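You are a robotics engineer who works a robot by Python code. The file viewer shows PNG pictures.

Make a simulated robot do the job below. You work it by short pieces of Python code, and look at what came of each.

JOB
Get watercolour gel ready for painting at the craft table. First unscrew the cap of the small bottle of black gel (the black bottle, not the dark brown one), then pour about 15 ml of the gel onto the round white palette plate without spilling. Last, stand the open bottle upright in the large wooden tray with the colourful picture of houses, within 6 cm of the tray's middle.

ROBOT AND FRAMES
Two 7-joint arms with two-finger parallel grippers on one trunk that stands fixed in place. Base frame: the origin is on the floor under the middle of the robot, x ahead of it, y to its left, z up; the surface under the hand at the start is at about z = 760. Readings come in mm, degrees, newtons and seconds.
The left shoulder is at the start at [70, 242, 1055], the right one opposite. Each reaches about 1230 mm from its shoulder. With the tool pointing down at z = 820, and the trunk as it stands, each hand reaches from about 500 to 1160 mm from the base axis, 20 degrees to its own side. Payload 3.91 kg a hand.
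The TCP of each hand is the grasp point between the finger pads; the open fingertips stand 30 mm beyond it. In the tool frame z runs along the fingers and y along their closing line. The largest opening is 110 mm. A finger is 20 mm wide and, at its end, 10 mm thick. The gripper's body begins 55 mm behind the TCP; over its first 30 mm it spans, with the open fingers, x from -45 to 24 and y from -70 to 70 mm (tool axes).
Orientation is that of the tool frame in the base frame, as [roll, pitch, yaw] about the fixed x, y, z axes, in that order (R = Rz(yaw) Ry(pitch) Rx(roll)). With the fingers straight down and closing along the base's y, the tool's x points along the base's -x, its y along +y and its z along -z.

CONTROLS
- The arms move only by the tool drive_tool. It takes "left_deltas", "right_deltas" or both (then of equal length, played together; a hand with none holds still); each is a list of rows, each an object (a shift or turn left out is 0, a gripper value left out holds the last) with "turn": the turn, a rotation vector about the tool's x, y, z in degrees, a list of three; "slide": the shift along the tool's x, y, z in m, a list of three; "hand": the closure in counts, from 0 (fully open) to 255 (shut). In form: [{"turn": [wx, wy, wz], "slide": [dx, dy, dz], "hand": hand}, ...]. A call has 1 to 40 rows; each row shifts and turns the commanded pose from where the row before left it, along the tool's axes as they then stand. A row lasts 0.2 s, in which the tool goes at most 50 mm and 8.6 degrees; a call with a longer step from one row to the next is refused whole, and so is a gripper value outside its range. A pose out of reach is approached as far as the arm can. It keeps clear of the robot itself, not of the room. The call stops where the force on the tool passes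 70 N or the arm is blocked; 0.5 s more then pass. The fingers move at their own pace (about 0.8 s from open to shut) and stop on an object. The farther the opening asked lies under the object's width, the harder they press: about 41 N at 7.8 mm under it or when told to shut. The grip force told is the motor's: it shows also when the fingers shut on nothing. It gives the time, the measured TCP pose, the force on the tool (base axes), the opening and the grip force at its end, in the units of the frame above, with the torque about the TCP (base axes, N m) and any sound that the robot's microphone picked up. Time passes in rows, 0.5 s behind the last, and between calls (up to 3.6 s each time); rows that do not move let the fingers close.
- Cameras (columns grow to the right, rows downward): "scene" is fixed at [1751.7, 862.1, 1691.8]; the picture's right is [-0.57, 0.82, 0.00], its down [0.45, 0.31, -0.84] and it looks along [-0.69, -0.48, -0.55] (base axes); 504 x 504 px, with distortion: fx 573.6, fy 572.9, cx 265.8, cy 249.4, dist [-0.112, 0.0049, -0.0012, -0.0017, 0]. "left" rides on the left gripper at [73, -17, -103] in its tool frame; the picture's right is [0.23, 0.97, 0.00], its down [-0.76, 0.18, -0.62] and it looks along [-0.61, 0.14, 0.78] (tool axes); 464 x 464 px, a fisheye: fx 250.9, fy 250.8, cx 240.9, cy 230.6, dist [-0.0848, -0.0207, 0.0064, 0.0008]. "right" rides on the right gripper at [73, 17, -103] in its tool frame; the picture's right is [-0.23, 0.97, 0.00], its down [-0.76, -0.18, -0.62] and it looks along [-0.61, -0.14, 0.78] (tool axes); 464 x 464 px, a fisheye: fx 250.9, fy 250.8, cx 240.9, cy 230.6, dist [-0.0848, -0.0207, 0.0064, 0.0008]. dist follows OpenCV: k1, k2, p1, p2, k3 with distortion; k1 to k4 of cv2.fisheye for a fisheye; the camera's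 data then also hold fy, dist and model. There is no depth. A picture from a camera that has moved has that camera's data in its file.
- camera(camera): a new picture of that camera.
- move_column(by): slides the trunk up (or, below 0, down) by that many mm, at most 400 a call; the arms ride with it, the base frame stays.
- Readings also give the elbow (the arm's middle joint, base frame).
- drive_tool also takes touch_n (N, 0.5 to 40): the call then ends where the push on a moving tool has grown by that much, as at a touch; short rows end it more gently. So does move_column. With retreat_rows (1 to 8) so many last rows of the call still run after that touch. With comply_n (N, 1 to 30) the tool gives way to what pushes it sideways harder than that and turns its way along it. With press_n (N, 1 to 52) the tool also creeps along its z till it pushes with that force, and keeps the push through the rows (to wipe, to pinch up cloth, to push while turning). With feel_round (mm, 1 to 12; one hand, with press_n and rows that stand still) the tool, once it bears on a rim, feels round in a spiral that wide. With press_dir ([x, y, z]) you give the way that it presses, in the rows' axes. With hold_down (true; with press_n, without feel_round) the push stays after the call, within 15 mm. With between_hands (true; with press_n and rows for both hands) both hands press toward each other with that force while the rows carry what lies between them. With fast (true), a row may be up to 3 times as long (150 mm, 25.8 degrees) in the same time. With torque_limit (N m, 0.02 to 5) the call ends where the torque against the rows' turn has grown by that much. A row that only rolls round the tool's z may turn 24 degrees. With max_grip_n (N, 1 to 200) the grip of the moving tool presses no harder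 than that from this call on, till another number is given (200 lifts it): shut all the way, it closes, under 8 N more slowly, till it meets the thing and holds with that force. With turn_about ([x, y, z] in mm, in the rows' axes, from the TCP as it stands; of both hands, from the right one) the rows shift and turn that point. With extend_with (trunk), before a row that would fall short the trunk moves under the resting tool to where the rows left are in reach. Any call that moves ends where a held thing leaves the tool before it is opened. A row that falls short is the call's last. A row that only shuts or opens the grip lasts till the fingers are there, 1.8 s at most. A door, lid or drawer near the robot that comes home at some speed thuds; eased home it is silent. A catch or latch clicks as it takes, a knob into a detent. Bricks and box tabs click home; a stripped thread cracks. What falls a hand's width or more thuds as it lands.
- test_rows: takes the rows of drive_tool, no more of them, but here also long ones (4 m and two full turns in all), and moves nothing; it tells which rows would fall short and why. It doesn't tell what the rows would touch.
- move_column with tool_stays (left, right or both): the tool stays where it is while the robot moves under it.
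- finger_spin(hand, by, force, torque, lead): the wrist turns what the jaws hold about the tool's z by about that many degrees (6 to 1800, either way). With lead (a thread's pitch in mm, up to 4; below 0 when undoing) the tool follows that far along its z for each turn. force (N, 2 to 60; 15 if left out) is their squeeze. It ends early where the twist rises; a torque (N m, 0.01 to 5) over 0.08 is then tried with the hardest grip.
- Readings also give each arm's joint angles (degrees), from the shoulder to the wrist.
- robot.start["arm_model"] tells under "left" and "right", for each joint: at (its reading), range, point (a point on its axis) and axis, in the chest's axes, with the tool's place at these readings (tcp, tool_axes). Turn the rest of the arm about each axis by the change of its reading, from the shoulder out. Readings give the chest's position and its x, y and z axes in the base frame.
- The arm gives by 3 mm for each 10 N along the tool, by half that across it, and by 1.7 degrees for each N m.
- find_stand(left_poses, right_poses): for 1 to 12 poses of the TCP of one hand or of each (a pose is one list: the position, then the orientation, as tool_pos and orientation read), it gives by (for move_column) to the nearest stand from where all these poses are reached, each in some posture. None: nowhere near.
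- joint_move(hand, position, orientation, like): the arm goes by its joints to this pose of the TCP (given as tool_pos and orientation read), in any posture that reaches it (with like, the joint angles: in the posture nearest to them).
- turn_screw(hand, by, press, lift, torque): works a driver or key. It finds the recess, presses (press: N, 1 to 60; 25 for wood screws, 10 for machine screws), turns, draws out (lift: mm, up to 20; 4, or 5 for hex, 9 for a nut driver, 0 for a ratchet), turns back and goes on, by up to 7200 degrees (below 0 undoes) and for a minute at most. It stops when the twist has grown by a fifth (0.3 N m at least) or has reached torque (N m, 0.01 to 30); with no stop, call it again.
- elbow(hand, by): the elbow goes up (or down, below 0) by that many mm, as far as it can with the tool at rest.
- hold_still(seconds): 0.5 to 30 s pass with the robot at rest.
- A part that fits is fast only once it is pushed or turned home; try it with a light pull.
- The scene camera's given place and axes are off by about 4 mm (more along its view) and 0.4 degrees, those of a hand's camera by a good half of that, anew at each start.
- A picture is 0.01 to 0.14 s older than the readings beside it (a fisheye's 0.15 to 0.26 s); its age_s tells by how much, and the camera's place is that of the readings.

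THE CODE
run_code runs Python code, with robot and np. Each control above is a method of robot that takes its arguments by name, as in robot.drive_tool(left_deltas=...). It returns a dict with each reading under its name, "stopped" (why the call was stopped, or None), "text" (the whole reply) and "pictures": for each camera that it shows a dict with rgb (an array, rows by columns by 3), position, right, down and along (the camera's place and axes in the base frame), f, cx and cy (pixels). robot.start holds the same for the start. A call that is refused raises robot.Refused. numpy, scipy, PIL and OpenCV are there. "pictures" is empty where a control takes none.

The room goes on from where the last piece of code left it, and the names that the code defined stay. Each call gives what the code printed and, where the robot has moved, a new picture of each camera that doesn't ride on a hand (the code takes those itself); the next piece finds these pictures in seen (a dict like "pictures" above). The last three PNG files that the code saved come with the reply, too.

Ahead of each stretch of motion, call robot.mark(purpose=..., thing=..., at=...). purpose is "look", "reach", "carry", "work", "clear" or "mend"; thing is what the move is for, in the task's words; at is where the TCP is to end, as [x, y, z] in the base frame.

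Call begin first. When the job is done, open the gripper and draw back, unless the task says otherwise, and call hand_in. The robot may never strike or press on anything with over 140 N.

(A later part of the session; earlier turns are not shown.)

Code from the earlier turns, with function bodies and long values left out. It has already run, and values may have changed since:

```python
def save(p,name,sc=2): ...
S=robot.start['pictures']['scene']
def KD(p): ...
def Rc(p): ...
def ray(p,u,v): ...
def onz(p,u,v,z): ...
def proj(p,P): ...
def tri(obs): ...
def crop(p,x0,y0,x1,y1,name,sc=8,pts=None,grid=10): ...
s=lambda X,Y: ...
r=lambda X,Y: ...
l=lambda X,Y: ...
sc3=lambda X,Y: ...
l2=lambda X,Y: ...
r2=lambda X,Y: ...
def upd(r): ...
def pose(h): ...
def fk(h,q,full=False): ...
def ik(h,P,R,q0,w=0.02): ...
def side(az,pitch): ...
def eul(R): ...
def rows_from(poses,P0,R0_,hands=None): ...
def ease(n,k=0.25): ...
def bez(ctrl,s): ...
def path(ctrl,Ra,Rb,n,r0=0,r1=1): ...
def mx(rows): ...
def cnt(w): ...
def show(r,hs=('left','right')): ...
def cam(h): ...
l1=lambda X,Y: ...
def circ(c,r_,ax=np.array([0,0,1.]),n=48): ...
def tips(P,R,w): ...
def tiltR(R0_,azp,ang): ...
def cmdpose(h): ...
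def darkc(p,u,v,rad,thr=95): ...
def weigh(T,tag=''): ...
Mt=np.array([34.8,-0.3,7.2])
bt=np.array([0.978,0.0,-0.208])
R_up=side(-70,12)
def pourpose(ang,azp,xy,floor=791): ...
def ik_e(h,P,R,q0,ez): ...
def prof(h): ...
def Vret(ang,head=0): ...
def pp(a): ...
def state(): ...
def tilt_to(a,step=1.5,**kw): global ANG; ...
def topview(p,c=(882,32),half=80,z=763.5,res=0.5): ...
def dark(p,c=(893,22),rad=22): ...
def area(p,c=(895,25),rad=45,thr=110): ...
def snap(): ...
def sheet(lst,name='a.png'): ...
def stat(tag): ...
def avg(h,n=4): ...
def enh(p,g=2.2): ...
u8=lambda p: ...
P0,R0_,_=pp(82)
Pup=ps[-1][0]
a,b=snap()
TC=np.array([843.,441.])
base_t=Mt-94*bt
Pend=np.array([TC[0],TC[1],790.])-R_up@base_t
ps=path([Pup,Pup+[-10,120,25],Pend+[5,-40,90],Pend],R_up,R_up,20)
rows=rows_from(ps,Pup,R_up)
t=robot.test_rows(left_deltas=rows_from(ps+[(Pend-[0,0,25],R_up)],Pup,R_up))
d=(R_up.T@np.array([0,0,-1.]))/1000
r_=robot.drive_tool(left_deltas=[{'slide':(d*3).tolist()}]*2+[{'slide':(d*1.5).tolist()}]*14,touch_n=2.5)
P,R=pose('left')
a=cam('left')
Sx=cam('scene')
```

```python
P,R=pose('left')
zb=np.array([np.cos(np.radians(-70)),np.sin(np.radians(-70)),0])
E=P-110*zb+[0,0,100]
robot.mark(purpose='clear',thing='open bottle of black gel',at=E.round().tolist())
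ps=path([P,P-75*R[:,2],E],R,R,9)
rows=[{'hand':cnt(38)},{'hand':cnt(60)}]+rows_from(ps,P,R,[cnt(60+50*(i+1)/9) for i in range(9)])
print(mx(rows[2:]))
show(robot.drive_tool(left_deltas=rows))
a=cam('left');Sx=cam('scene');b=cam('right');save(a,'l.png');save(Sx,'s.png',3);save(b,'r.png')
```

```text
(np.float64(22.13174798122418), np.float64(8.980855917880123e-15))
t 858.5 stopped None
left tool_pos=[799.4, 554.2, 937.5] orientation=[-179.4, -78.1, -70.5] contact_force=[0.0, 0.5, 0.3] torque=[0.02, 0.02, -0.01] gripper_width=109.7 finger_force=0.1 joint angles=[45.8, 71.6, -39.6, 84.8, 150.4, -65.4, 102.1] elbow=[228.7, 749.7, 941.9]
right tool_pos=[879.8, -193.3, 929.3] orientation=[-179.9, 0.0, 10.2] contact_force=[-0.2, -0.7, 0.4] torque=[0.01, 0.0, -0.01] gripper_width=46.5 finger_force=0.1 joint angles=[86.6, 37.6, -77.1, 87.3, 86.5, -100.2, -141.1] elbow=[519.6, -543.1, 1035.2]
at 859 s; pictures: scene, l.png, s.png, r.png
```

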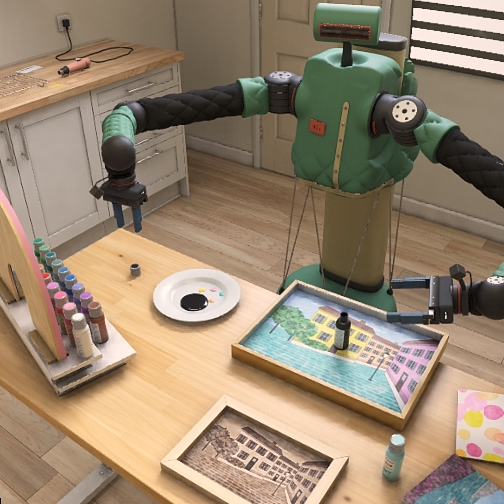

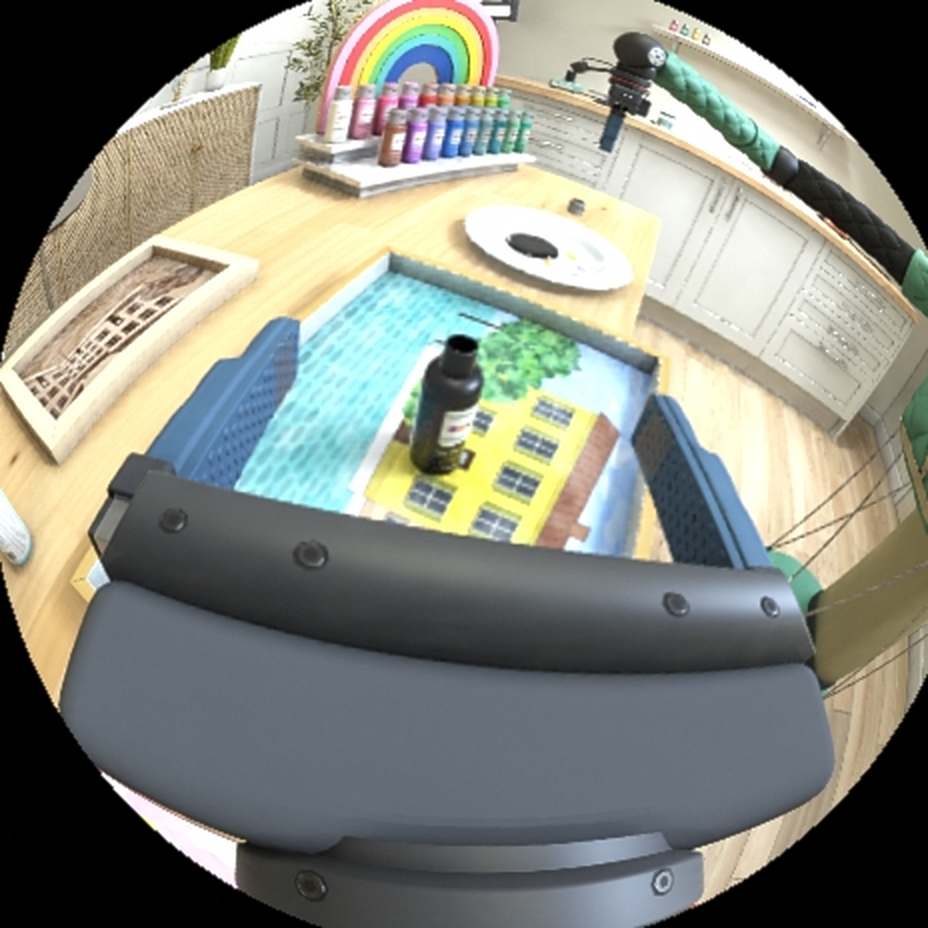

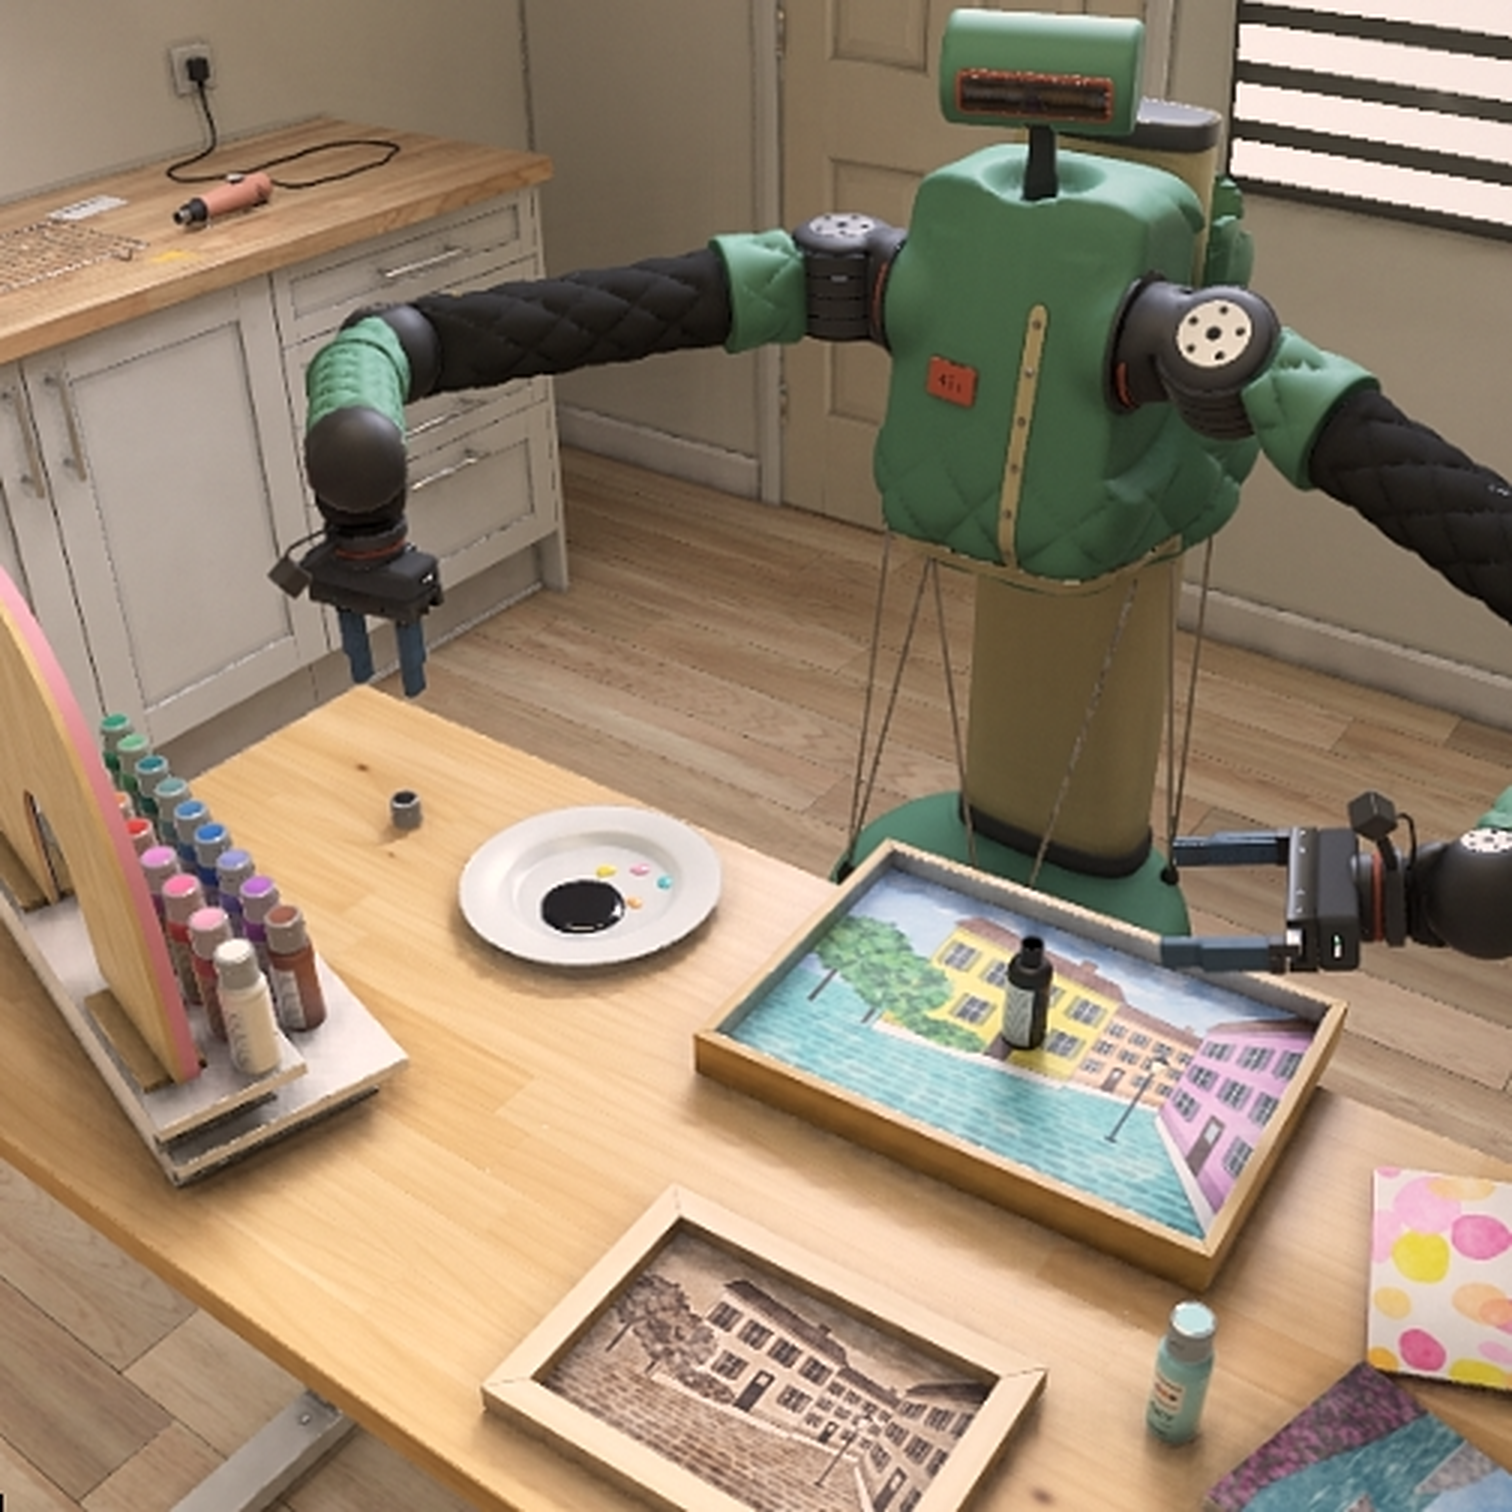

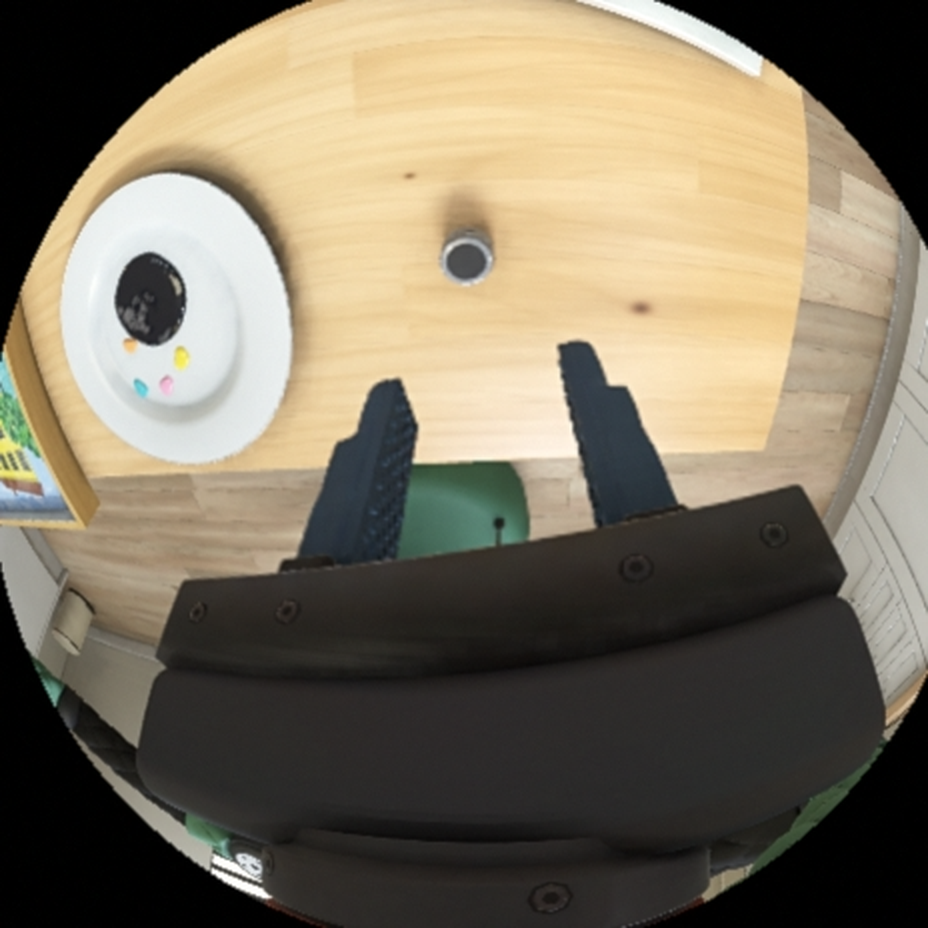

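Request:
hand_in()

```text
Handed in.
```

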